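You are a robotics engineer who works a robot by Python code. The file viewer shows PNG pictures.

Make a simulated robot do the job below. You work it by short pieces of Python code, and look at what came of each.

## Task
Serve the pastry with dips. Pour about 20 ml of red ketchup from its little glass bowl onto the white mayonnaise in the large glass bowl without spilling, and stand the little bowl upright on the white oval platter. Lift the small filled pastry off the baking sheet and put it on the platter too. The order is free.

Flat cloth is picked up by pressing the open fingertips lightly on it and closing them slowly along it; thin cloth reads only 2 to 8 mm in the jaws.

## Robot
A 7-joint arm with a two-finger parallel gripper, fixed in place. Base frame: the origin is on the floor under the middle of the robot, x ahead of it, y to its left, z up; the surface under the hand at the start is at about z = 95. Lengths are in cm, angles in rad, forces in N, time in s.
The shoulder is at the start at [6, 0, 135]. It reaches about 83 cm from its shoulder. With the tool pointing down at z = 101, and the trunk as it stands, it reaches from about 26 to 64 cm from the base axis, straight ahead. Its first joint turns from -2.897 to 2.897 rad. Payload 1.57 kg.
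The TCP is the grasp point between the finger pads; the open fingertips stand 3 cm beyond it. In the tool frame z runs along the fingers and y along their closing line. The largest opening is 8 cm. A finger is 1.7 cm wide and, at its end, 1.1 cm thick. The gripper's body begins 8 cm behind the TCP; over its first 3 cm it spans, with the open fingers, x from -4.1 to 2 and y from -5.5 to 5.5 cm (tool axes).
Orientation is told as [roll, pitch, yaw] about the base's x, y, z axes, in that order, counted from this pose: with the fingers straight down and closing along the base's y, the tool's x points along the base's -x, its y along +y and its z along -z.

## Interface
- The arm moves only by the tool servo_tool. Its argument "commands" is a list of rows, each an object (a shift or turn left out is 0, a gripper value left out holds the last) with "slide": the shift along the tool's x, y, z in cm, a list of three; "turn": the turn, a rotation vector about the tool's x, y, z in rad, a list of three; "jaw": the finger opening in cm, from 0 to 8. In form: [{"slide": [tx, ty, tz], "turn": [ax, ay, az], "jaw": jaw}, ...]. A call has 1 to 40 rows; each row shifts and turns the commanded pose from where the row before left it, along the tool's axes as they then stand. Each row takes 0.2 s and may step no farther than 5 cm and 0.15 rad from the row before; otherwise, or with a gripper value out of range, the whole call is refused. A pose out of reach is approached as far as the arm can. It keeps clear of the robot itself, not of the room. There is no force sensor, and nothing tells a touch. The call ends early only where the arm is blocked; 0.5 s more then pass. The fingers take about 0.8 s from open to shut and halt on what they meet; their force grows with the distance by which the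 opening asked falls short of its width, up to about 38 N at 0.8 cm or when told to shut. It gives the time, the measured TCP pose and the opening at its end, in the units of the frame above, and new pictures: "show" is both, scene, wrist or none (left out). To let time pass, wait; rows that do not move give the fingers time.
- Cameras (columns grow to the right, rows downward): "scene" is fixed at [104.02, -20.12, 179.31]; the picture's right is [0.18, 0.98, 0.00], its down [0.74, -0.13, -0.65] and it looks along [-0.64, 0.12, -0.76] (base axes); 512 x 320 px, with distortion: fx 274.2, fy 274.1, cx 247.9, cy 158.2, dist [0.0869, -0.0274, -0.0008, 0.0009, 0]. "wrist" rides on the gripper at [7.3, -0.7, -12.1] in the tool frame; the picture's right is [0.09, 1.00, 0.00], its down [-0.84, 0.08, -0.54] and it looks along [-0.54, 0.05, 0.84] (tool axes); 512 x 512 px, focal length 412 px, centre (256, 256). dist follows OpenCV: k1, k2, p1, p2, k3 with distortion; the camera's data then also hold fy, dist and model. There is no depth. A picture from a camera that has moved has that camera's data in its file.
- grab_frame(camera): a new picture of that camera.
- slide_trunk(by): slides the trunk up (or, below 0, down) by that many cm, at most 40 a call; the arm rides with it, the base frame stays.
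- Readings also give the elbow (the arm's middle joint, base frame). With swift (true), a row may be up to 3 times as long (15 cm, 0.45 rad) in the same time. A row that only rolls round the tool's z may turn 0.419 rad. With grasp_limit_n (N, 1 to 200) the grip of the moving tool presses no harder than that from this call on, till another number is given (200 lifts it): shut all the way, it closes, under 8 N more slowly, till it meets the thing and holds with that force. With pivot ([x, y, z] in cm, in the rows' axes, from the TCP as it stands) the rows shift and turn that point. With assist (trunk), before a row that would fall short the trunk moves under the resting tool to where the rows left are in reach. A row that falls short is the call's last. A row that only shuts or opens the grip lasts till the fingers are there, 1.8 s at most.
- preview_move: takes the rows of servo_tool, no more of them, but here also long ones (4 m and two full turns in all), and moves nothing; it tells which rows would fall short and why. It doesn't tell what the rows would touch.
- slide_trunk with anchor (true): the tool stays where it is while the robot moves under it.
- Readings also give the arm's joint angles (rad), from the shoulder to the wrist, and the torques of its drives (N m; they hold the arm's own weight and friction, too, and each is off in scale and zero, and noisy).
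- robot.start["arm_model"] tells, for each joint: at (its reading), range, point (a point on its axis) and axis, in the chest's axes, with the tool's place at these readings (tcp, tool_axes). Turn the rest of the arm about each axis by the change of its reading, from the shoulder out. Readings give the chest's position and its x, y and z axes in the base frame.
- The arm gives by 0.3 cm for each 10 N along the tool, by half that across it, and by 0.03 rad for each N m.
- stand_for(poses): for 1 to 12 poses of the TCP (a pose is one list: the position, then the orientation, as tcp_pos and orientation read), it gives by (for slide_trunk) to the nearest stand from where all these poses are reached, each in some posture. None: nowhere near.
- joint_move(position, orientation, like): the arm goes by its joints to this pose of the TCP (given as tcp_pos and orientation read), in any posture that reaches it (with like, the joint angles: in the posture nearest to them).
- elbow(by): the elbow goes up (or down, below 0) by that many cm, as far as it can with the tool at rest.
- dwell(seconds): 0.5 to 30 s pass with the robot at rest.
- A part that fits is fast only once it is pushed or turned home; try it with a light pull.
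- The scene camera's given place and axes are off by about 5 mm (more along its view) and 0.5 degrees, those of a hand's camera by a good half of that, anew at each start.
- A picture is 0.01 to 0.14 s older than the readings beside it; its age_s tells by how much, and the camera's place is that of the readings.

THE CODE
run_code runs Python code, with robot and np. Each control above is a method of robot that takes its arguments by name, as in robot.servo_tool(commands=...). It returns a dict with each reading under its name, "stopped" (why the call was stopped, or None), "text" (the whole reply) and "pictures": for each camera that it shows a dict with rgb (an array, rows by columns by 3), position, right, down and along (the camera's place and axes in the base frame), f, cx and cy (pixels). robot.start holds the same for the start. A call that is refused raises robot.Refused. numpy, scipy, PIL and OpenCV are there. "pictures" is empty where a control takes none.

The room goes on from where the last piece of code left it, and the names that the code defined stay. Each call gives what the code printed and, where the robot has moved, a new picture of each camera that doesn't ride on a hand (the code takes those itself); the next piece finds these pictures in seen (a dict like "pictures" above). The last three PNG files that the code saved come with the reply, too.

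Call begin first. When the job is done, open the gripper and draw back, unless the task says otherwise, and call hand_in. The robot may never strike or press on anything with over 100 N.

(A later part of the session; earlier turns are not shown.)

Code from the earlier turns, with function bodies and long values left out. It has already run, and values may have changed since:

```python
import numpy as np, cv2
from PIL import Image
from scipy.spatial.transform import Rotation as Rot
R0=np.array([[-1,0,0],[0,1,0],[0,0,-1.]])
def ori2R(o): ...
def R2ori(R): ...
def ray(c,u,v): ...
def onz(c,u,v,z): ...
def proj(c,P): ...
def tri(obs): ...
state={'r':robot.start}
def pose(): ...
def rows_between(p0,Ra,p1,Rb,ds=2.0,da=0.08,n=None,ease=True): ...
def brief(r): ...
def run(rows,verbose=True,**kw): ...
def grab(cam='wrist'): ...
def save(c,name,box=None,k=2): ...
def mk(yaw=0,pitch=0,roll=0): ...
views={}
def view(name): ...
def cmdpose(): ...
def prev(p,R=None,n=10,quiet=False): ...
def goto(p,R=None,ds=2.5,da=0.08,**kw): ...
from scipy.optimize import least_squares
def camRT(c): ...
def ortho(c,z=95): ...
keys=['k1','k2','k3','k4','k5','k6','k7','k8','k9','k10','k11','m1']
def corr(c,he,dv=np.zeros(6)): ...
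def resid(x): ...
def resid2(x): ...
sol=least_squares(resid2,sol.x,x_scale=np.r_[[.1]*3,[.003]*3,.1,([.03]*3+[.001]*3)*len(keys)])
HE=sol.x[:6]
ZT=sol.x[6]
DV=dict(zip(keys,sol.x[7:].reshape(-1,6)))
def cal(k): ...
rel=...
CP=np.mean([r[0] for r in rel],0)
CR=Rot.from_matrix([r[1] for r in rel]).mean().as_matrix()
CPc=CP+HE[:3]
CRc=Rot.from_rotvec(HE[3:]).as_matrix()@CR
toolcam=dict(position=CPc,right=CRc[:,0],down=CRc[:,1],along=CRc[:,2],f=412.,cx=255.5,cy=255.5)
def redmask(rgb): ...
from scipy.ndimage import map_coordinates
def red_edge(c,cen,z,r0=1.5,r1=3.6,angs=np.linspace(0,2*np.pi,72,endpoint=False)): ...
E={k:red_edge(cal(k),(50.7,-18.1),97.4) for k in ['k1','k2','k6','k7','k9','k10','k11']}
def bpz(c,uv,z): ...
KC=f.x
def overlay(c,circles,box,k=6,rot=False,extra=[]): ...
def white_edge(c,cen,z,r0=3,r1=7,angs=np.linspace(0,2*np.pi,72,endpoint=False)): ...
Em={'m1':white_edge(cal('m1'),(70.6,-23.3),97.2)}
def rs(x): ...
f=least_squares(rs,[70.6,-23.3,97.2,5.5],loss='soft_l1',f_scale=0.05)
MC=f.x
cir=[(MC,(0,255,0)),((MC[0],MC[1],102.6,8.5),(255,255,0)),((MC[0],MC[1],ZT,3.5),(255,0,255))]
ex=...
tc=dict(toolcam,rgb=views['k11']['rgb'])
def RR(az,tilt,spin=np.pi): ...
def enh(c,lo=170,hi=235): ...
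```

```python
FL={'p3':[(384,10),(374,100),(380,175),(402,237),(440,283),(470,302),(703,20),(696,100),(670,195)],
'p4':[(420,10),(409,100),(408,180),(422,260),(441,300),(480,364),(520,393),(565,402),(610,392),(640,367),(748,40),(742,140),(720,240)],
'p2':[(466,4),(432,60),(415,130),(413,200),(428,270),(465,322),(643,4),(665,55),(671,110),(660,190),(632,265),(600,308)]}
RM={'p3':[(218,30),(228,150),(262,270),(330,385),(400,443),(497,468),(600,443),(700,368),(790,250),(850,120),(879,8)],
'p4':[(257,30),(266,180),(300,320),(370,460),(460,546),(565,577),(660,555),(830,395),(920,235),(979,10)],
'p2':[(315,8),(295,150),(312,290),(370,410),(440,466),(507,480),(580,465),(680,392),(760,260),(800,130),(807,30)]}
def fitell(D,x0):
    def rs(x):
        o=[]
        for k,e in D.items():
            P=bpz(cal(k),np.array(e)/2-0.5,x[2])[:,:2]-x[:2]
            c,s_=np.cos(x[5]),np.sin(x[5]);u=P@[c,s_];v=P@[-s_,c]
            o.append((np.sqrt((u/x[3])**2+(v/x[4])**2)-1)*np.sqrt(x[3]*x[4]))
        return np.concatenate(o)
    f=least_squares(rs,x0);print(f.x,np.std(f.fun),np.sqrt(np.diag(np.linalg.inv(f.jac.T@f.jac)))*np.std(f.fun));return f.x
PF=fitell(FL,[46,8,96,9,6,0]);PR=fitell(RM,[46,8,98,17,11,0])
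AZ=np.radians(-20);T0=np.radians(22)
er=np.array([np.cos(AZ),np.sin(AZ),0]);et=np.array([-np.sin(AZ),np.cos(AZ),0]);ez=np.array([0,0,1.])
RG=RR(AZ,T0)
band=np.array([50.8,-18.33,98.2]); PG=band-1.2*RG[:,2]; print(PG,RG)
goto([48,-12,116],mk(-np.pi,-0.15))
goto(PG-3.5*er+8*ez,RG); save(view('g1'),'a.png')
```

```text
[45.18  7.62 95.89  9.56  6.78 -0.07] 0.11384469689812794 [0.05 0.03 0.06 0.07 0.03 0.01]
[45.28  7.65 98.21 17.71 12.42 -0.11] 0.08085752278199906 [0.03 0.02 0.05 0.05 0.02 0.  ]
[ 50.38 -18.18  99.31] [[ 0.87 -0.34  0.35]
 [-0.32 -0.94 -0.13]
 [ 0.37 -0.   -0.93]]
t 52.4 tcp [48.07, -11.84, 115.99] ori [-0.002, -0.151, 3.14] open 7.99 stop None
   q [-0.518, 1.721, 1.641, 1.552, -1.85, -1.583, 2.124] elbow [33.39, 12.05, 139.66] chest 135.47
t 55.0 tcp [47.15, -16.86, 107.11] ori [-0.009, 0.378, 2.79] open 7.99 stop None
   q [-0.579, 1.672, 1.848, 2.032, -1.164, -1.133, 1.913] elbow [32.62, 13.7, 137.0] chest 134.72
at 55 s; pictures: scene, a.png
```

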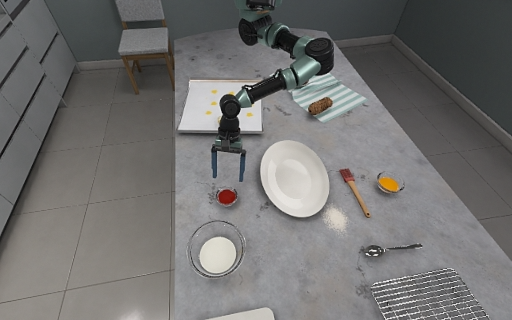

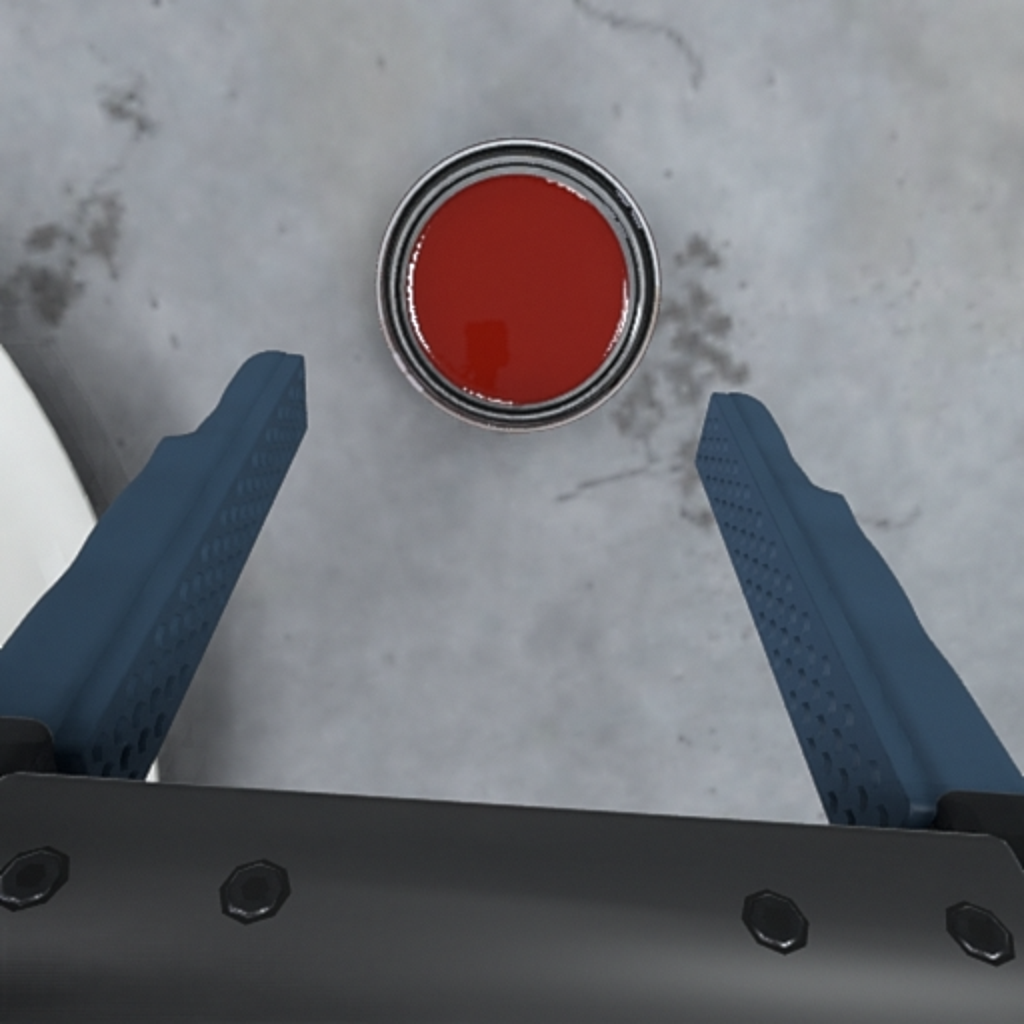

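```python
Mxy=np.array([MC[0],MC[1],0])
lipT=RG.T@(band-3.6*er+0.4*ez-PG); print('lip in tool',lipT)
def pourpose(th,s,zl):
    R=RR(AZ,T0+np.radians(th)); L=Mxy+s*er+zl*ez; return L-R@lipT,R
p0,Ra=cmdpose();rows=[]
for p,R in [(PG+10*ez,RG),pourpose(0,-4,108),pourpose(10,-2,107.5),pourpose(30,-1,106),pourpose(50,-1,106),pourpose(70,-1,108)]:
    rows+=rows_between(p0,Ra,p,R,n=5,ease=False);p0,Ra=p,R;print(p)
print(robot.preview_move(commands=rows)['text'])
goto(PG-3.5*er+3*ez,RG,ds=1.2)
goto(PG-3.5*er,RG,ds=0.8); c=view('g2');save(c,'a.png')
def tcam(c): return dict(toolcam,rgb=c['rgb'])
def bowl_in_tool(c,z=97.59):
    cc=cal(c);e=red_edge(cc,(50.8,-18.33),z)
    P=bpz(cc,e,z)[:,:2];f=least_squares(lambda x:np.linalg.norm(P-x[:2],axis=1)-x[2],[50.8,-18.3,3.1],loss='soft_l1',f_scale=0.03)
    cp,cR=camRT(cc);X=np.r_[f.x[:2],98.2];print('circle',f.x,len(e),'band centre in tool',CPc+CRc@cR.T@(X-cp))
bowl_in_tool(views['g1']);bowl_in_tool(c)
```

```text
lip in tool [-3.19 -0.   -0.52]
[ 50.38 -18.18 109.31]
[ 69.68 -23.22 108.71]
[ 71.4  -23.85 108.75]
[ 71.77 -23.98 108.19]
[ 70.93 -23.67 108.87]
[ 69.92 -23.31 111.2 ]
every row is in reach
t 56.7 tcp [47.13, -16.8, 102.16] ori [-0.009, 0.378, 2.792] open 7.99 stop None
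   q [-0.555, 1.574, 1.948, 1.983, -1.033, -1.087, 1.88] elbow [33.19, 13.21, 133.7] chest 134.72
t 58.3 tcp [47.02, -16.9, 99.17] ori [-0.009, 0.379, 2.79] open 7.99 stop None
   q [-0.539, 1.513, 2.002, 1.934, -0.96, -1.056, 1.869] elbow [33.2, 13.05, 131.98] chest 134.72
circle [ 50.8  -18.41   3.11] 72 band centre in tool [0.26 0.24 9.84]
circle [ 50.61 -18.47   3.12] 72 band centre in tool [3.3  0.18 2.2 ]
at 58 s; pictures: scene, a.png
```

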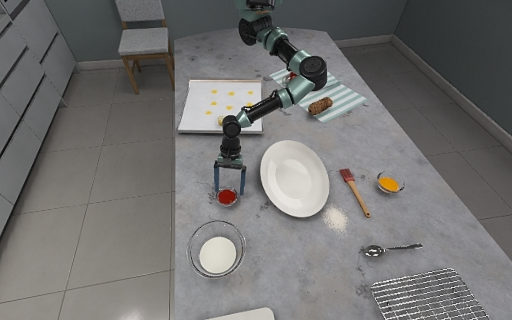

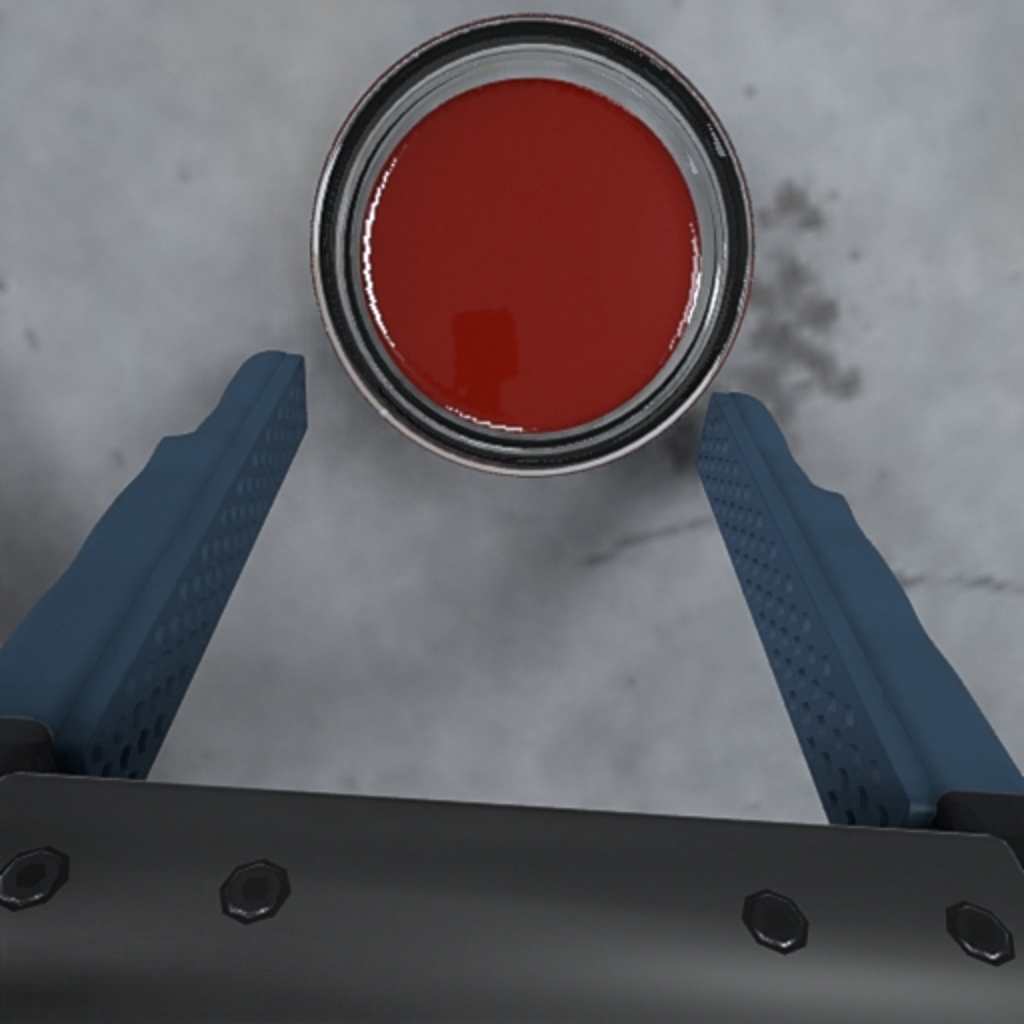

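```python
off=0.18*RG[:,1]+0.1*ez
goto(PG-2.0*er+off,RG,ds=0.4); c=view('g3');bowl_in_tool(c);save(c,'a.png')
```

```text
t 59.9 tcp [48.64, -17.35, 99.14] ori [-0.009, 0.378, 2.792] open 7.99 stop None
   q [-0.51, 1.511, 1.984, 1.874, -0.995, -1.045, 1.908] elbow [33.25, 12.13, 131.84] chest 134.72
circle [ 50.8  -18.35   3.13] 72 band centre in tool [1.83 0.1  1.83]
at 60 s; pictures: scene, a.png
```

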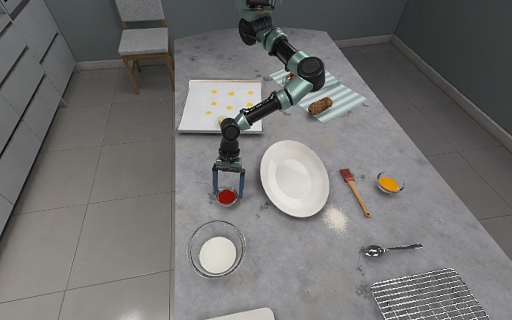

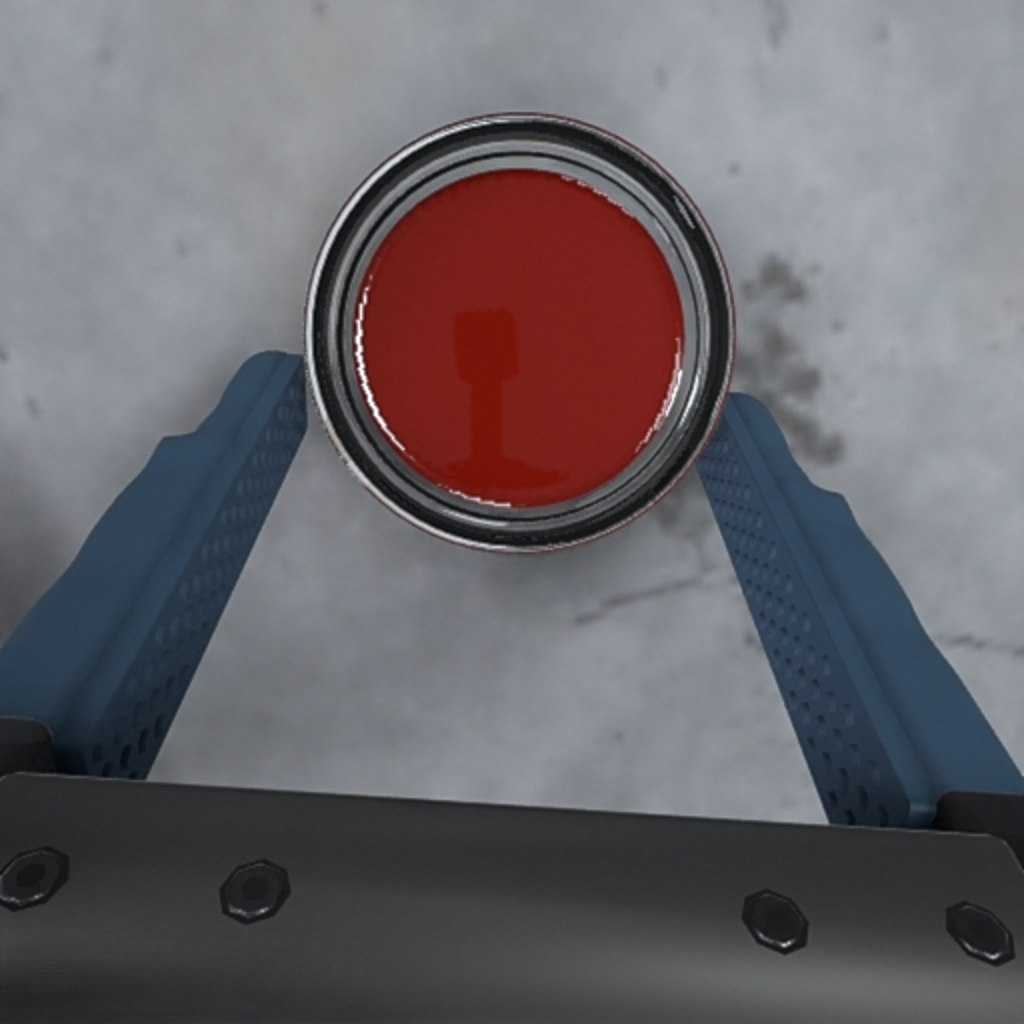

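```python
off=0.28*RG[:,1]+0.1*ez
goto(PG+off,RG,ds=0.4); c=view('g4');bowl_in_tool(c);save(c,'a.png')
```

```text
t 61.8 tcp [50.4, -18.24, 99.23] ori [-0.005, 0.377, 2.792] open 7.99 stop None
   q [-0.471, 1.504, 1.969, 1.791, -1.033, -1.031, 1.958] elbow [33.87, 10.95, 131.68] chest 134.72
circle [ 50.79 -18.38   3.13] 72 band centre in tool [-0.01 -0.09  1.16]
at 62 s; pictures: scene, a.png
```

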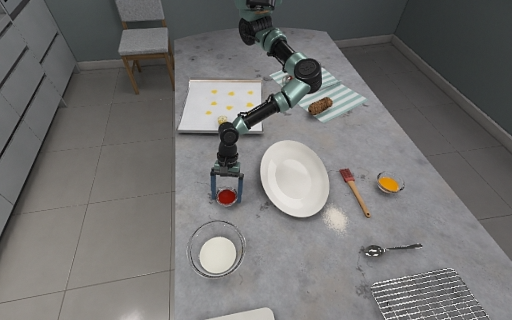

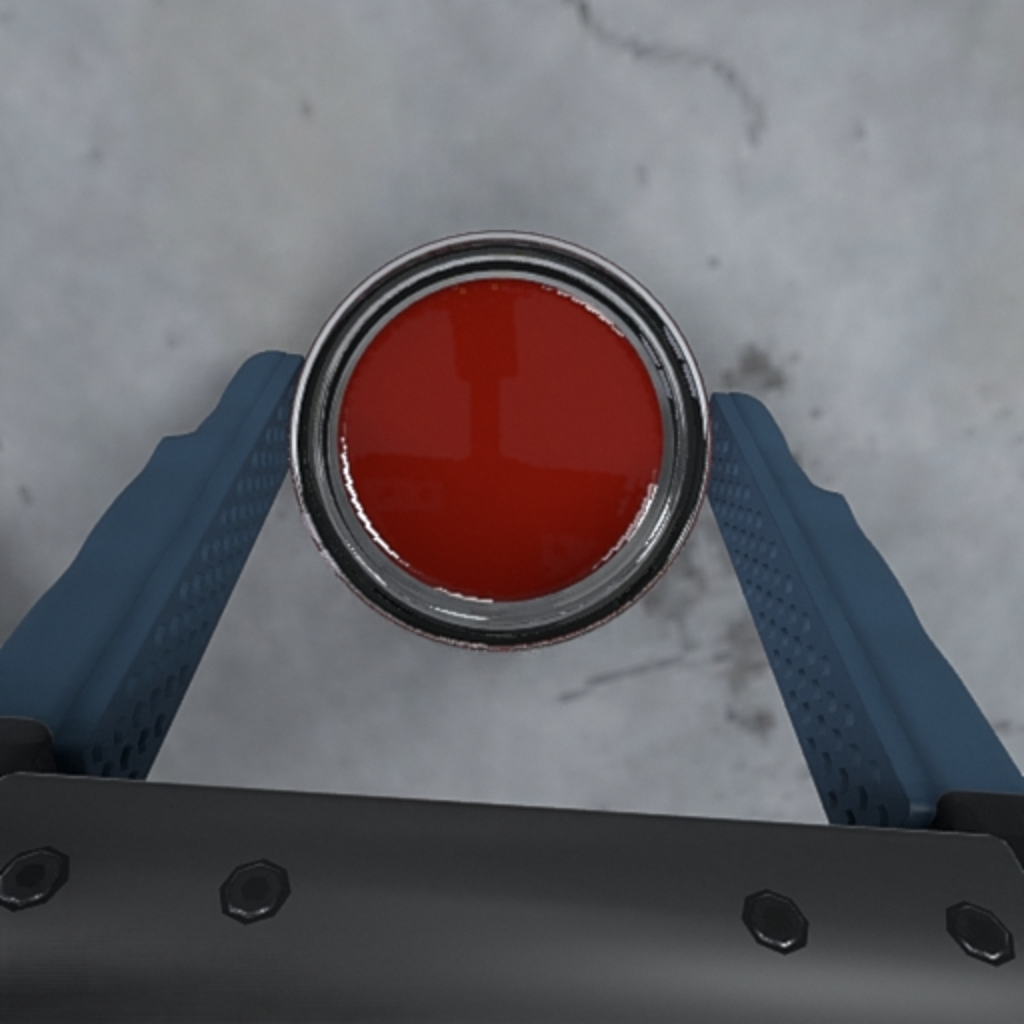

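```python
r=run([{'jaw':0}],grasp_limit_n=20); r=run([{}]*3); c=view('g5'); bowl_in_tool(c); save(c,'a.png')
PGRASP=pose()
goto(PG+off+2*ez,RG,ds=0.5); c=view('g6'); save(c,'b.png')
```

```text
t 62.4 tcp [50.44, -18.23, 99.26] ori [-0.007, 0.386, 2.79] open 7.63 stop None
   q [-0.473, 1.503, 1.97, 1.796, -1.021, -1.03, 1.951] elbow [33.94, 11.39, 131.65] chest 134.73
t 63.1 tcp [50.44, -18.23, 99.26] ori [-0.005, 0.385, 2.792] open 7.63 stop None
   q [-0.475, 1.503, 1.97, 1.796, -1.021, -1.028, 1.951] elbow [33.94, 11.39, 131.65] chest 134.72
circle [ 50.85 -18.48   3.11] 72 band centre in tool [-0.03 -0.    1.1 ]
t 64.6 tcp [50.49, -18.23, 101.21] ori [-0.01, 0.384, 2.792] open 7.63 stop None
   q [-0.48, 1.55, 1.948, 1.824, -1.066, -1.045, 1.955] elbow [33.91, 11.43, 132.89] chest 134.75
at 65 s; pictures: scene, a.png, b.png
```

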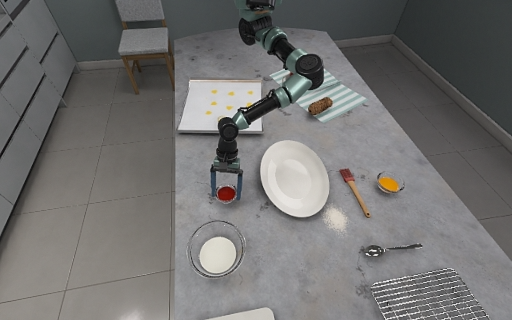

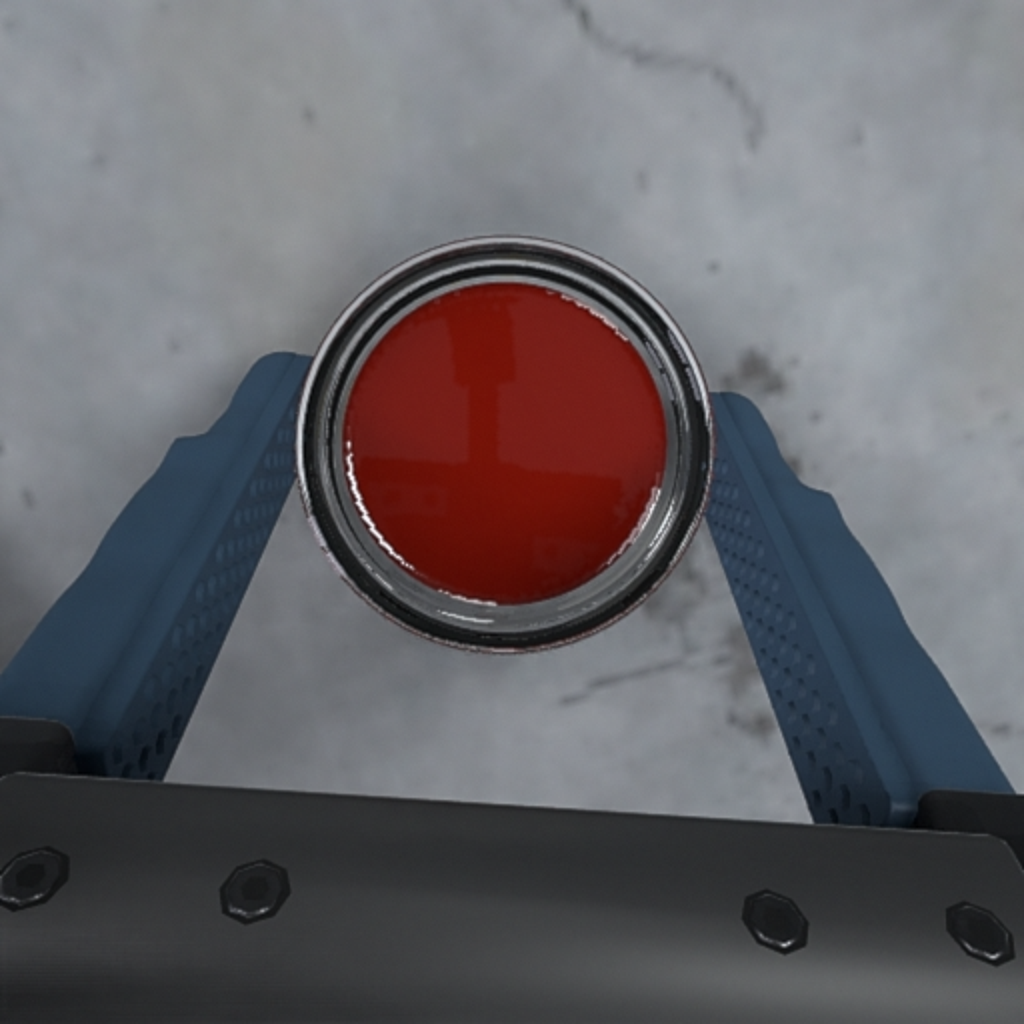

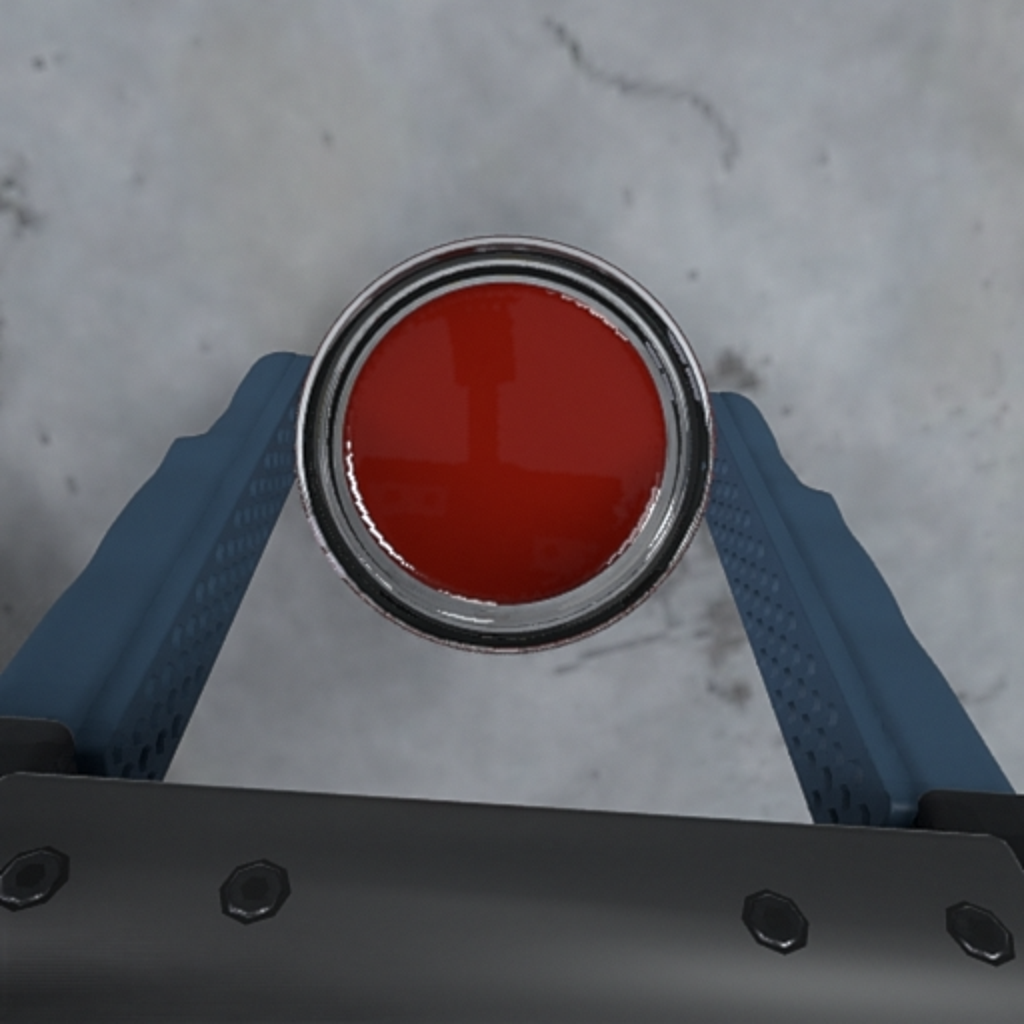

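```python
# profile plot: for each pixel of the side view, (distance of ray from the axis, height at closest approach)
def sideplot(c,cen,name,prof=None):
    p=c['position'];d=np.r_[np.array(cen)-p[:2],0];d/=np.linalg.norm(d);t=np.array([-d[1],d[0],0])
    rr,zz=np.meshgrid(np.arange(-4.2,4.2,0.007),np.arange(4.2,-1.0,-0.007))
    P=np.r_[cen,ZT]+rr[...,None]*t+zz[...,None]*ez
    uv=proj(c,P.reshape(-1,3)).reshape(*rr.shape,2).astype(np.float32)
    m=cv2.remap(redmask(c['rgb']).astype(np.float32),uv[...,0],uv[...,1],cv2.INTER_CUBIC)
    im=cv2.cvtColor(np.clip((m+8)*5,0,255).astype(np.uint8),cv2.COLOR_GRAY2RGB)
    def px(r,z): return int((r+4.2)/0.007),int((4.2-z)/0.007)
    for r in range(-4,5): cv2.line(im,px(r,4.2),px(r,-1),(0,90,200),1)
    for z in range(0,5): cv2.line(im,px(-4.2,z),px(4.2,z),(0,90,200),1)
    if prof is not None:
        for r,z in prof:
            a=np.linspace(0,2*np.pi,120)
            for Q in np.c_[cen[0]+r*np.cos(a),cen[1]+r*np.sin(a),np.full(120,ZT+z)]:
                s_=((np.r_[cen,0]-p)@d)/((Q-p)@d);X=p+(Q-p)*s_
                cv2.circle(im,px((X-np.r_[cen,0])@t,X[2]-ZT),1,(255,255,0),-1)
    Image.fromarray(im).save(name)
prof=[(1.5,0.35),(2.2,0.75),(2.7,1.35),(2.98,1.9),(3.14,2.53)]
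sideplot(cal('k5'),(50.8,-18.33),'a.png',prof);sideplot(cal('k4'),(50.8,-18.33),'b.png',prof)
```

```text
at 65 s; pictures: a.png, b.png
```

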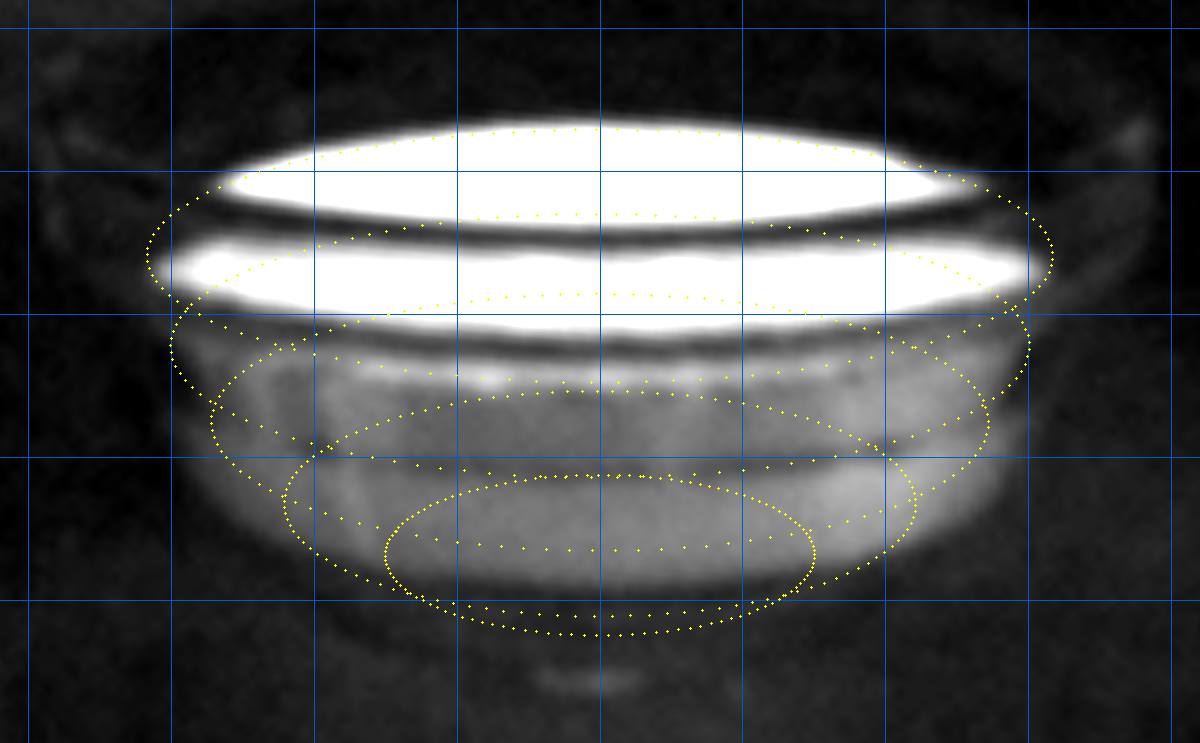

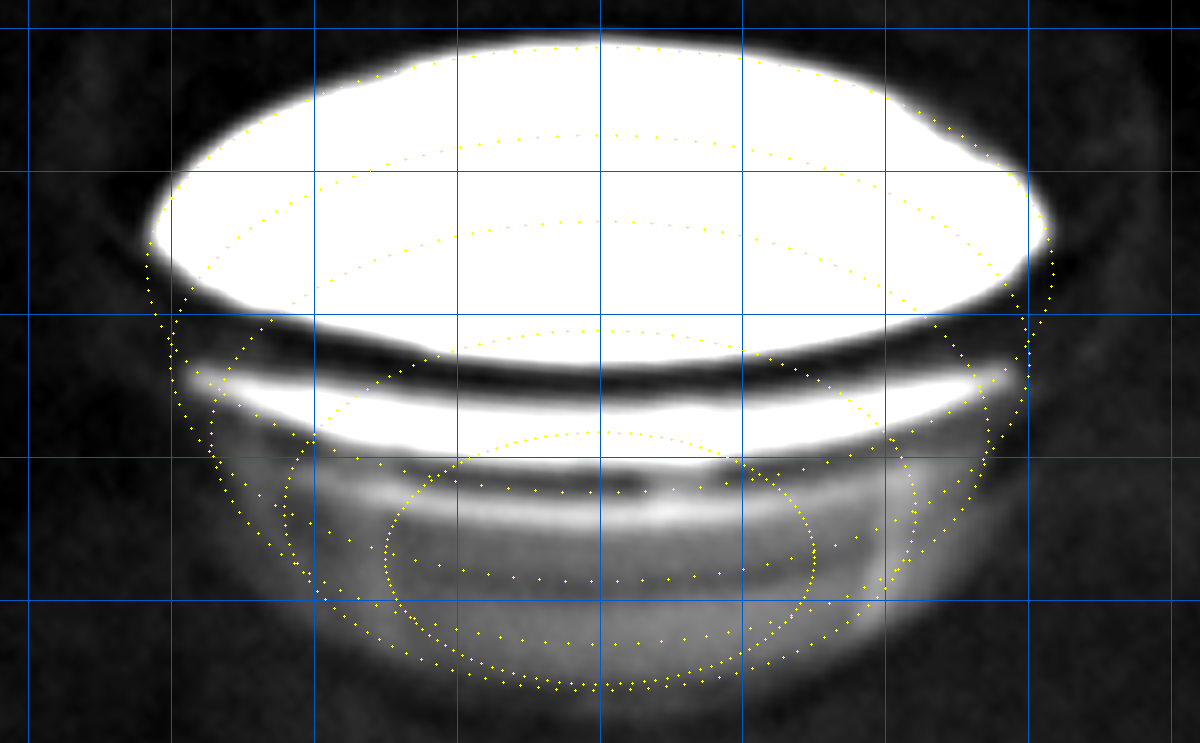

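```python
PZ=np.array([0.35,0.75,1.35,1.9,2.53,3.5]);PRr=np.array([1.5,2.2,2.7,2.98,3.14,3.45])
def vol(h0,th,PZ=PZ,PRr=PRr):
    z=np.linspace(PZ[0],PZ[-1],600);r=np.interp(z,PZ,PRr);t=np.tan(np.radians(th))
    if t<1e-6: A=np.pi*r*r*(z<h0)
    else:
        u=np.clip((z-h0)/t/r,-1,1);A=r*r*(np.arccos(u)-u*np.sqrt(1-u*u))
    return A.mean()*(z[-1]-z[0])
V0=vol(2.53,0);print('V0',V0)
for th in range(14,46,2): print(th,round(V0-vol(3.5-3.5*np.tan(np.radians(th)),th),1),end=' | ')
print()
for h in np.arange(2.5,1.5,-0.1): print(round(h,1),round(V0-vol(h,0),1),end=' | ')
print()
p,R=pourpose(0,-4,108)
goto([PG[0],PG[1],p[2]],RG,ds=1.2)
goto(p,R,ds=1.2); robot.dwell(seconds=1); c=view('q0'); save(c,'a.png'); save(grab('scene'),'s.png',(150,150,300,300),6)
```

```text
V0 48.12093361822271
14 -4.0 | 16 -0.1 | 18 3.6 | 20 7.3 | 22 10.9 | 24 14.3 | 26 17.6 | 28 20.8 | 30 23.8 | 32 26.6 | 34 29.2 | 36 31.6 | 38 33.8 | 40 35.7 | 42 37.5 | 44 39.1 | 
2.5 1.0 | 2.4 4.0 | 2.3 7.0 | 2.2 10.0 | 2.1 12.9 | 2.0 15.7 | 1.9 18.5 | 1.8 21.3 | 1.7 23.9 | 1.6 26.5 | 
t 67.0 tcp [50.4, -18.06, 108.5] ori [-0.01, 0.384, 2.792] open 7.63 stop None
   q [-0.524, 1.696, 1.812, 1.901, -1.251, -1.124, 2.004] elbow [33.21, 12.5, 137.11] chest 134.13
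t 72.2 tcp [69.71, -23.08, 108.51] ori [-0.01, 0.384, 2.792] open 7.63 stop None
   q [0.091, 1.499, 1.648, 0.517, -1.487, -1.103, 2.848] elbow [35.45, -5.55, 132.49] chest 134.64
at 73 s; pictures: scene, a.png, s.png
```

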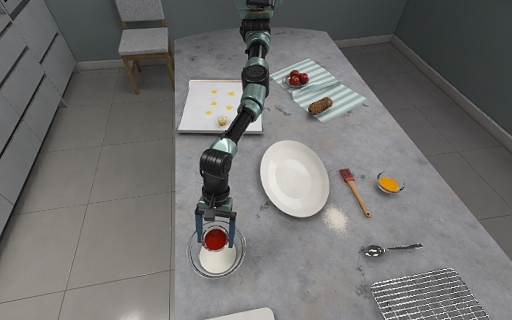

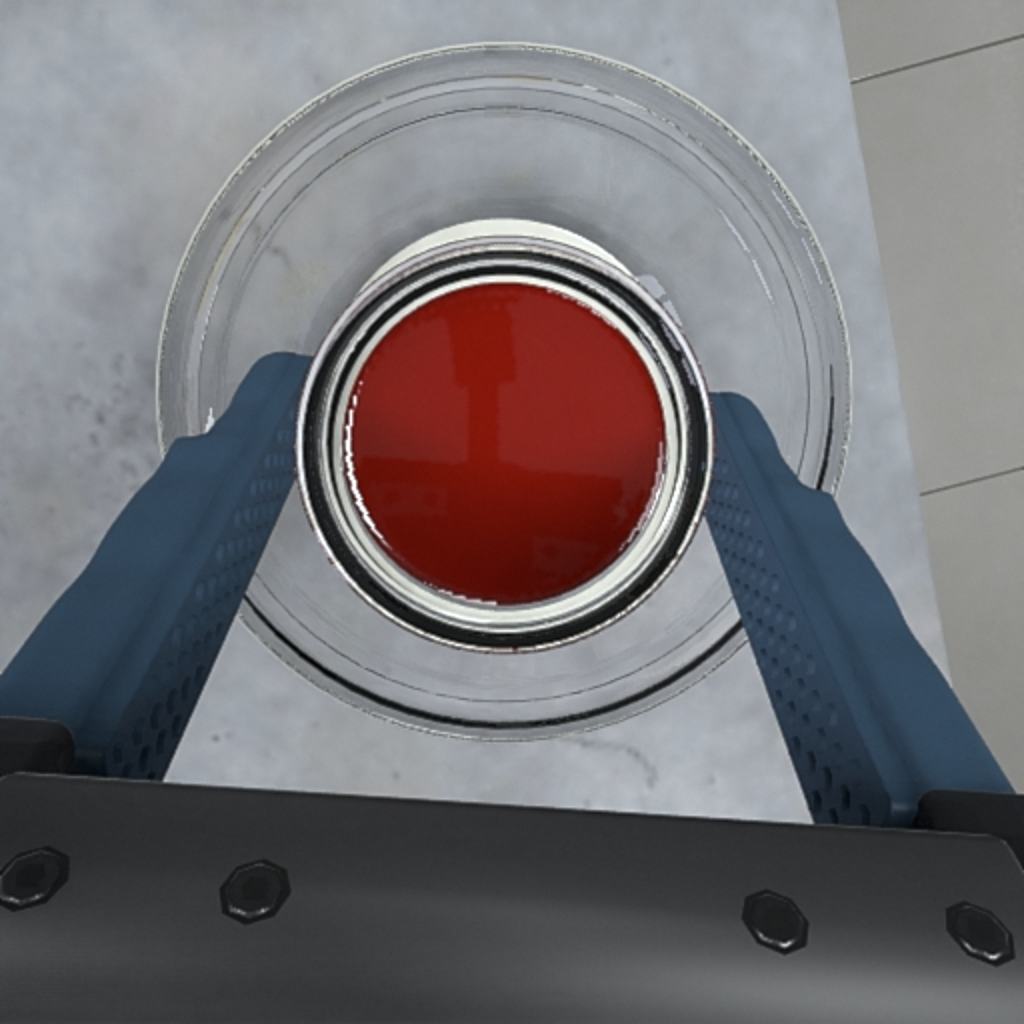

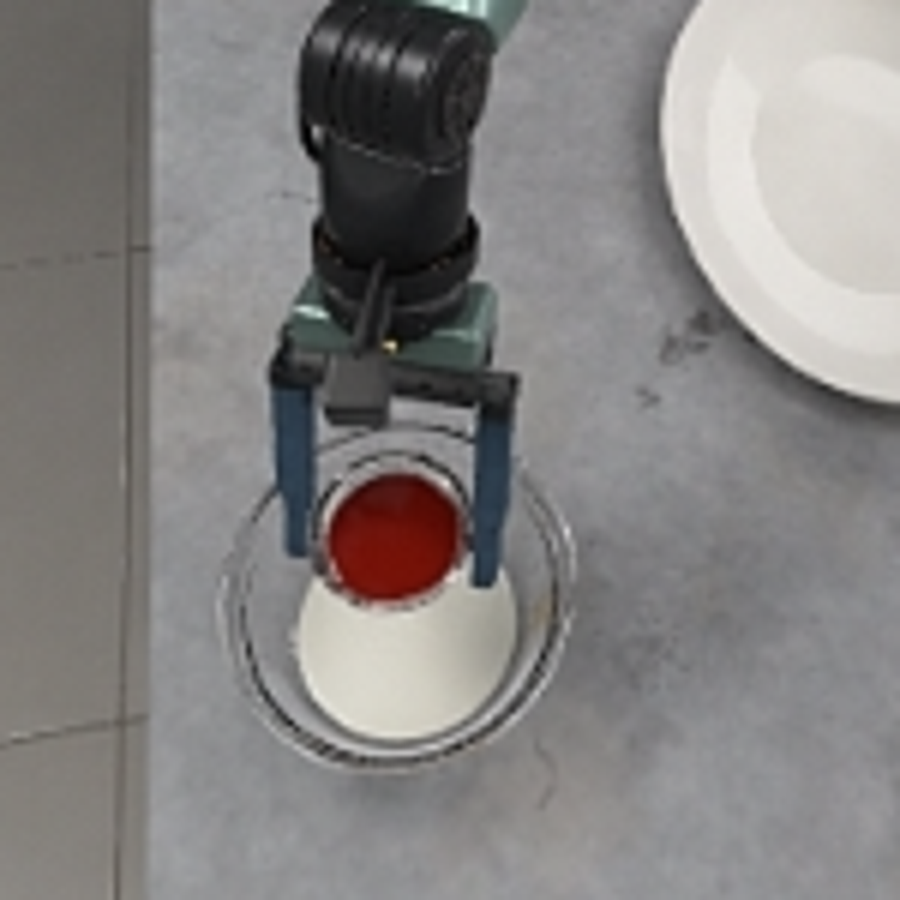

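```python
def pour_to(th,s,zl,da=0.02,ds=0.6,**kw):
    p,R=pourpose(th,s,zl); return goto(p,R,ds=ds,da=da,**kw)
pour_to(12,-2.5,105)
c=view('q1a'); robot.dwell(seconds=2); c2=view('q1b')
def crop(c): return np.array(Image.fromarray(c['rgb']).crop((126,100,386,400)).resize((780,900),Image.BICUBIC))
Image.fromarray(np.hstack([crop(c),crop(c2)])).save('a.png')
```

```text
t 76.4 tcp [70.97, -23.47, 106.15] ori [-0.008, 0.588, 2.792] open 7.63 stop None
   q [-0.063, 1.452, 1.728, 0.82, -1.279, -0.853, 2.581] elbow [36.13, -0.85, 130.75] chest 134.64
at 79 s; pictures: scene, a.png
```

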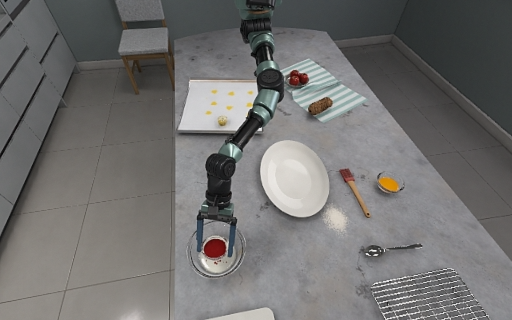

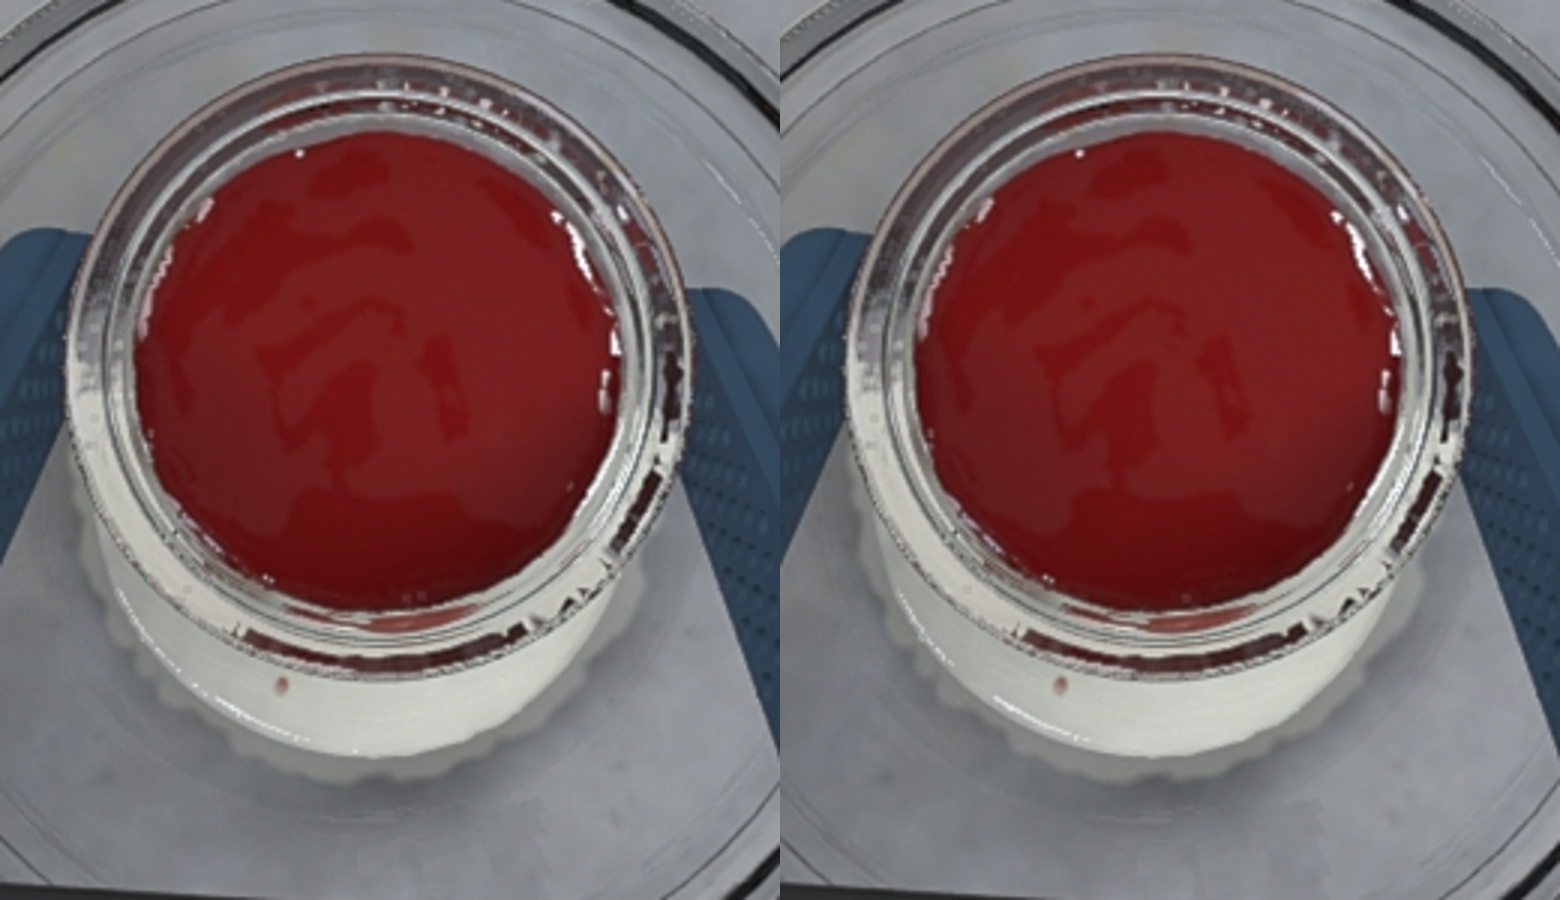

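```python
sc=grab('scene');save(sc,'s.png',(170,200,270,290),10)
save(view('q1c'),'a.png')
```

```text
at 79 s; pictures: s.png, a.png
```

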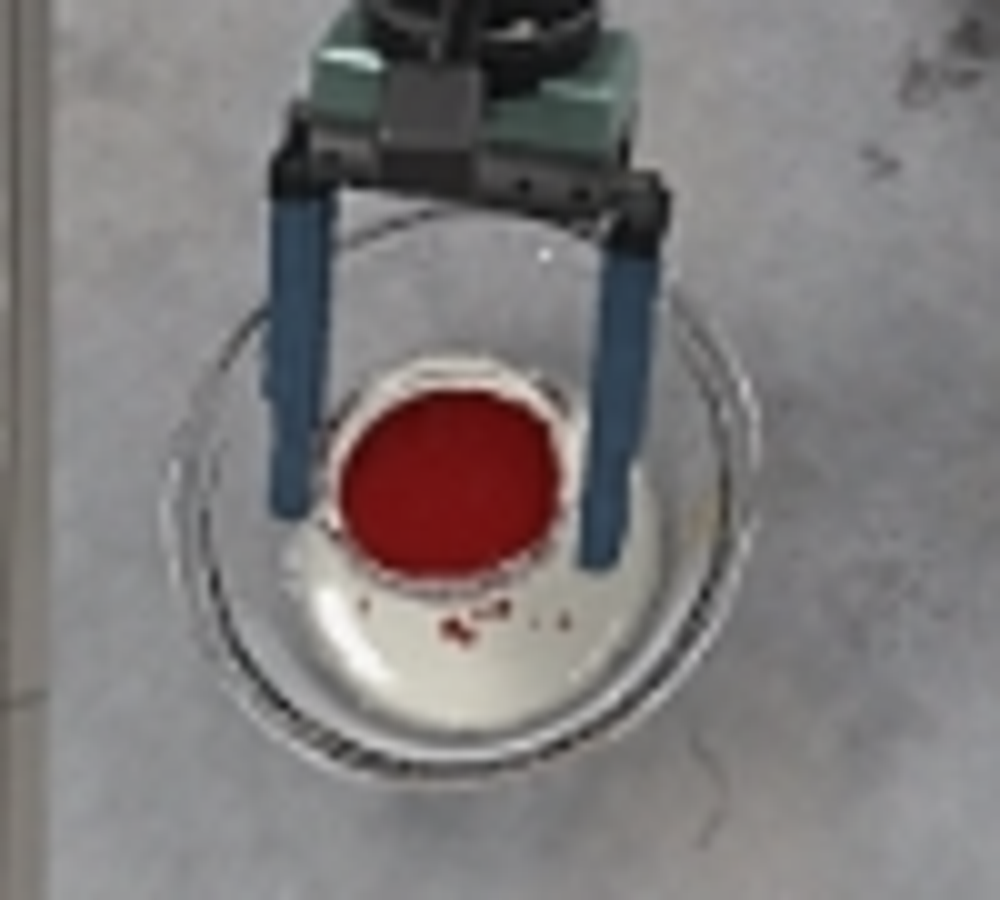

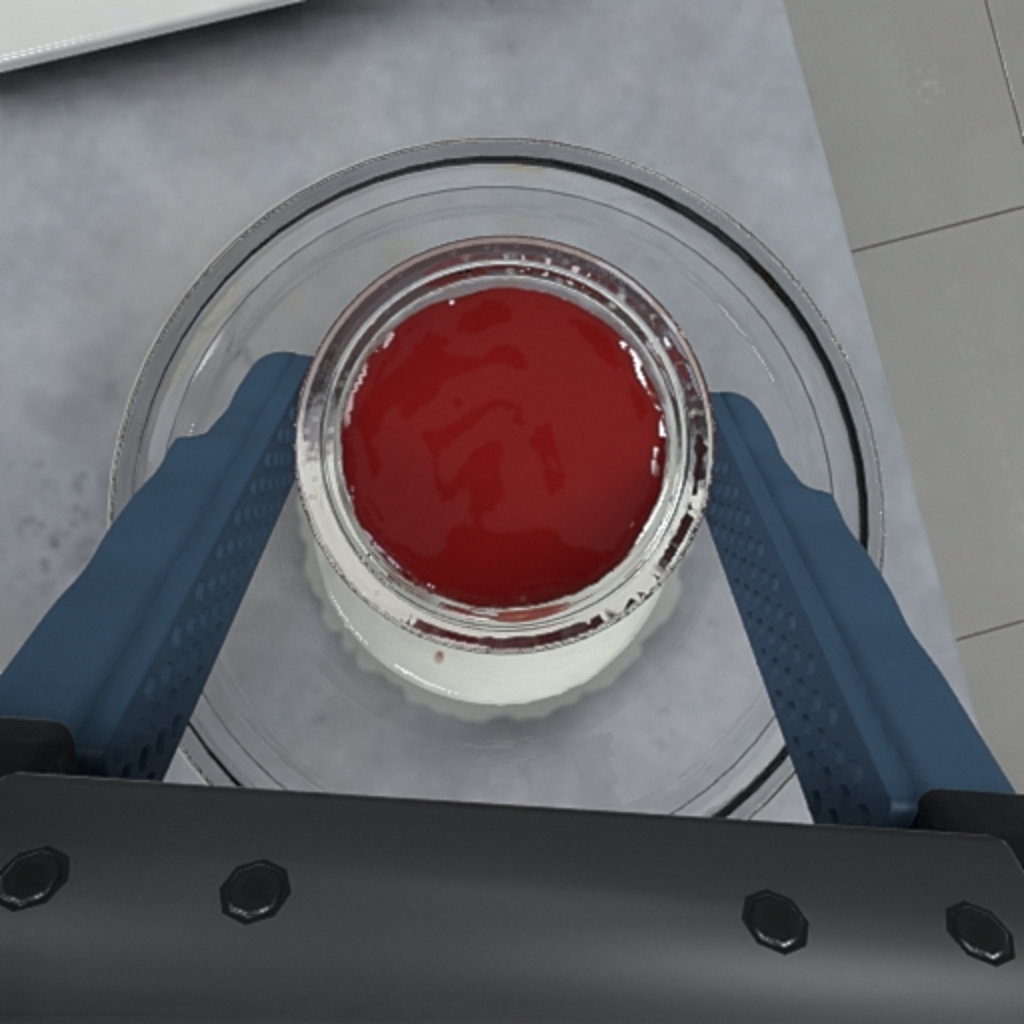

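```python
c=cal('m1')
for z in (97,97.5,98):
    print(z,bpz(c,np.array([(255,605),(660,632),(615,810),(275,785)])/2,z).tolist().__repr__()[:0],np.round(bpz(c,np.array([(255,605),(660,632),(615,810),(275,785)])/2,z)[:,:2],1).tolist())
print(tri([(cal('m1'),608/2,738/2),(cal('k3'),551/2,437/2)]))
for tl in (45,60,70,80):
    for P in ([88,-12.5],[90,-14],[93,-20]):
        az=np.arctan2(P[1],P[0]-6);R=RR(az,np.radians(tl));p=np.r_[P,100.8]-1.5*R[:,2]
        print(tl,P,robot.stand_for(poses=[list(p)+list(R2ori(R))])['by'])
```

```text
97  [[86.7, -32.2], [86.4, -11.0], [102.8, -10.6], [102.5, -32.4]]
97.5  [[86.2, -32.1], [85.9, -11.2], [102.0, -10.8], [101.7, -32.2]]
98  [[85.7, -31.9], [85.4, -11.3], [101.2, -10.9], [101.0, -32.1]]
(array([ 95.81, -12.22,  96.73]), [array([-0.3, -0.1]), array([0.2, 0.1])])
45 [88, -12.5] None
45 [90, -14] None
45 [93, -20] None
60 [88, -12.5] None
60 [90, -14] None
60 [93, -20] None
70 [88, -12.5] None
70 [90, -14] None
70 [93, -20] None
80 [88, -12.5] None
80 [90, -14] None
80 [93, -20] None
at 79 s; pictures: scene
```

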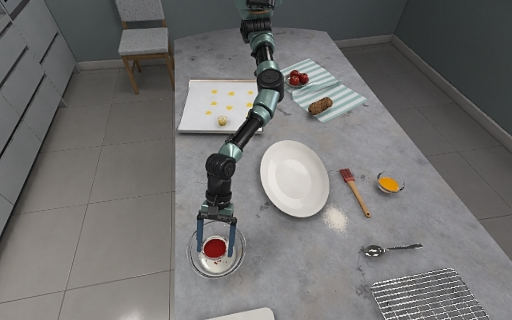

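```python
log=[]
def snap(tag):
    r=robot.grab_frame(camera='wrist');c=r['pictures']['wrist'];c['pose']=pose();c['tag']=tag;log.append(c);return c
def dwell(t):
    r=robot.dwell(seconds=t);state['r']=r;return r
def strip(cs,name,box=(136,105,376,405),k=2,cols=3):
    ims=[]
    for c in cs:
        im=np.array(Image.fromarray(c['rgb']).crop(box).resize(((box[2]-box[0])*k,(box[3]-box[1])*k),Image.BICUBIC))
        cv2.putText(im,str(c.get('tag','')),(5,22),0,0.7,(255,255,0),2);ims.append(im)
    while len(ims)%cols: ims.append(np.zeros_like(ims[0]))
    Image.fromarray(np.vstack([np.hstack(ims[i:i+cols]) for i in range(0,len(ims),cols)])).save(name)
pour_to(22,-2,104.5)
a=[snap('22 t0')];dwell(1.5);a.append(snap('22 t1.5'));dwell(2);a.append(snap('22 t3.5'))
strip(a,'a.png');save(grab('scene'),'s.png',(170,200,270,290),8)
```

```text
t 81.6 tcp [71.36, -23.48, 106.09] ori [-0.007, 0.762, 2.788] open 7.63 stop None
   q [-0.169, 1.438, 1.794, 1.033, -0.997, -0.709, 2.288] elbow [35.9, 2.26, 130.11] chest 134.64
at 85 s; pictures: scene, a.png, s.png
```

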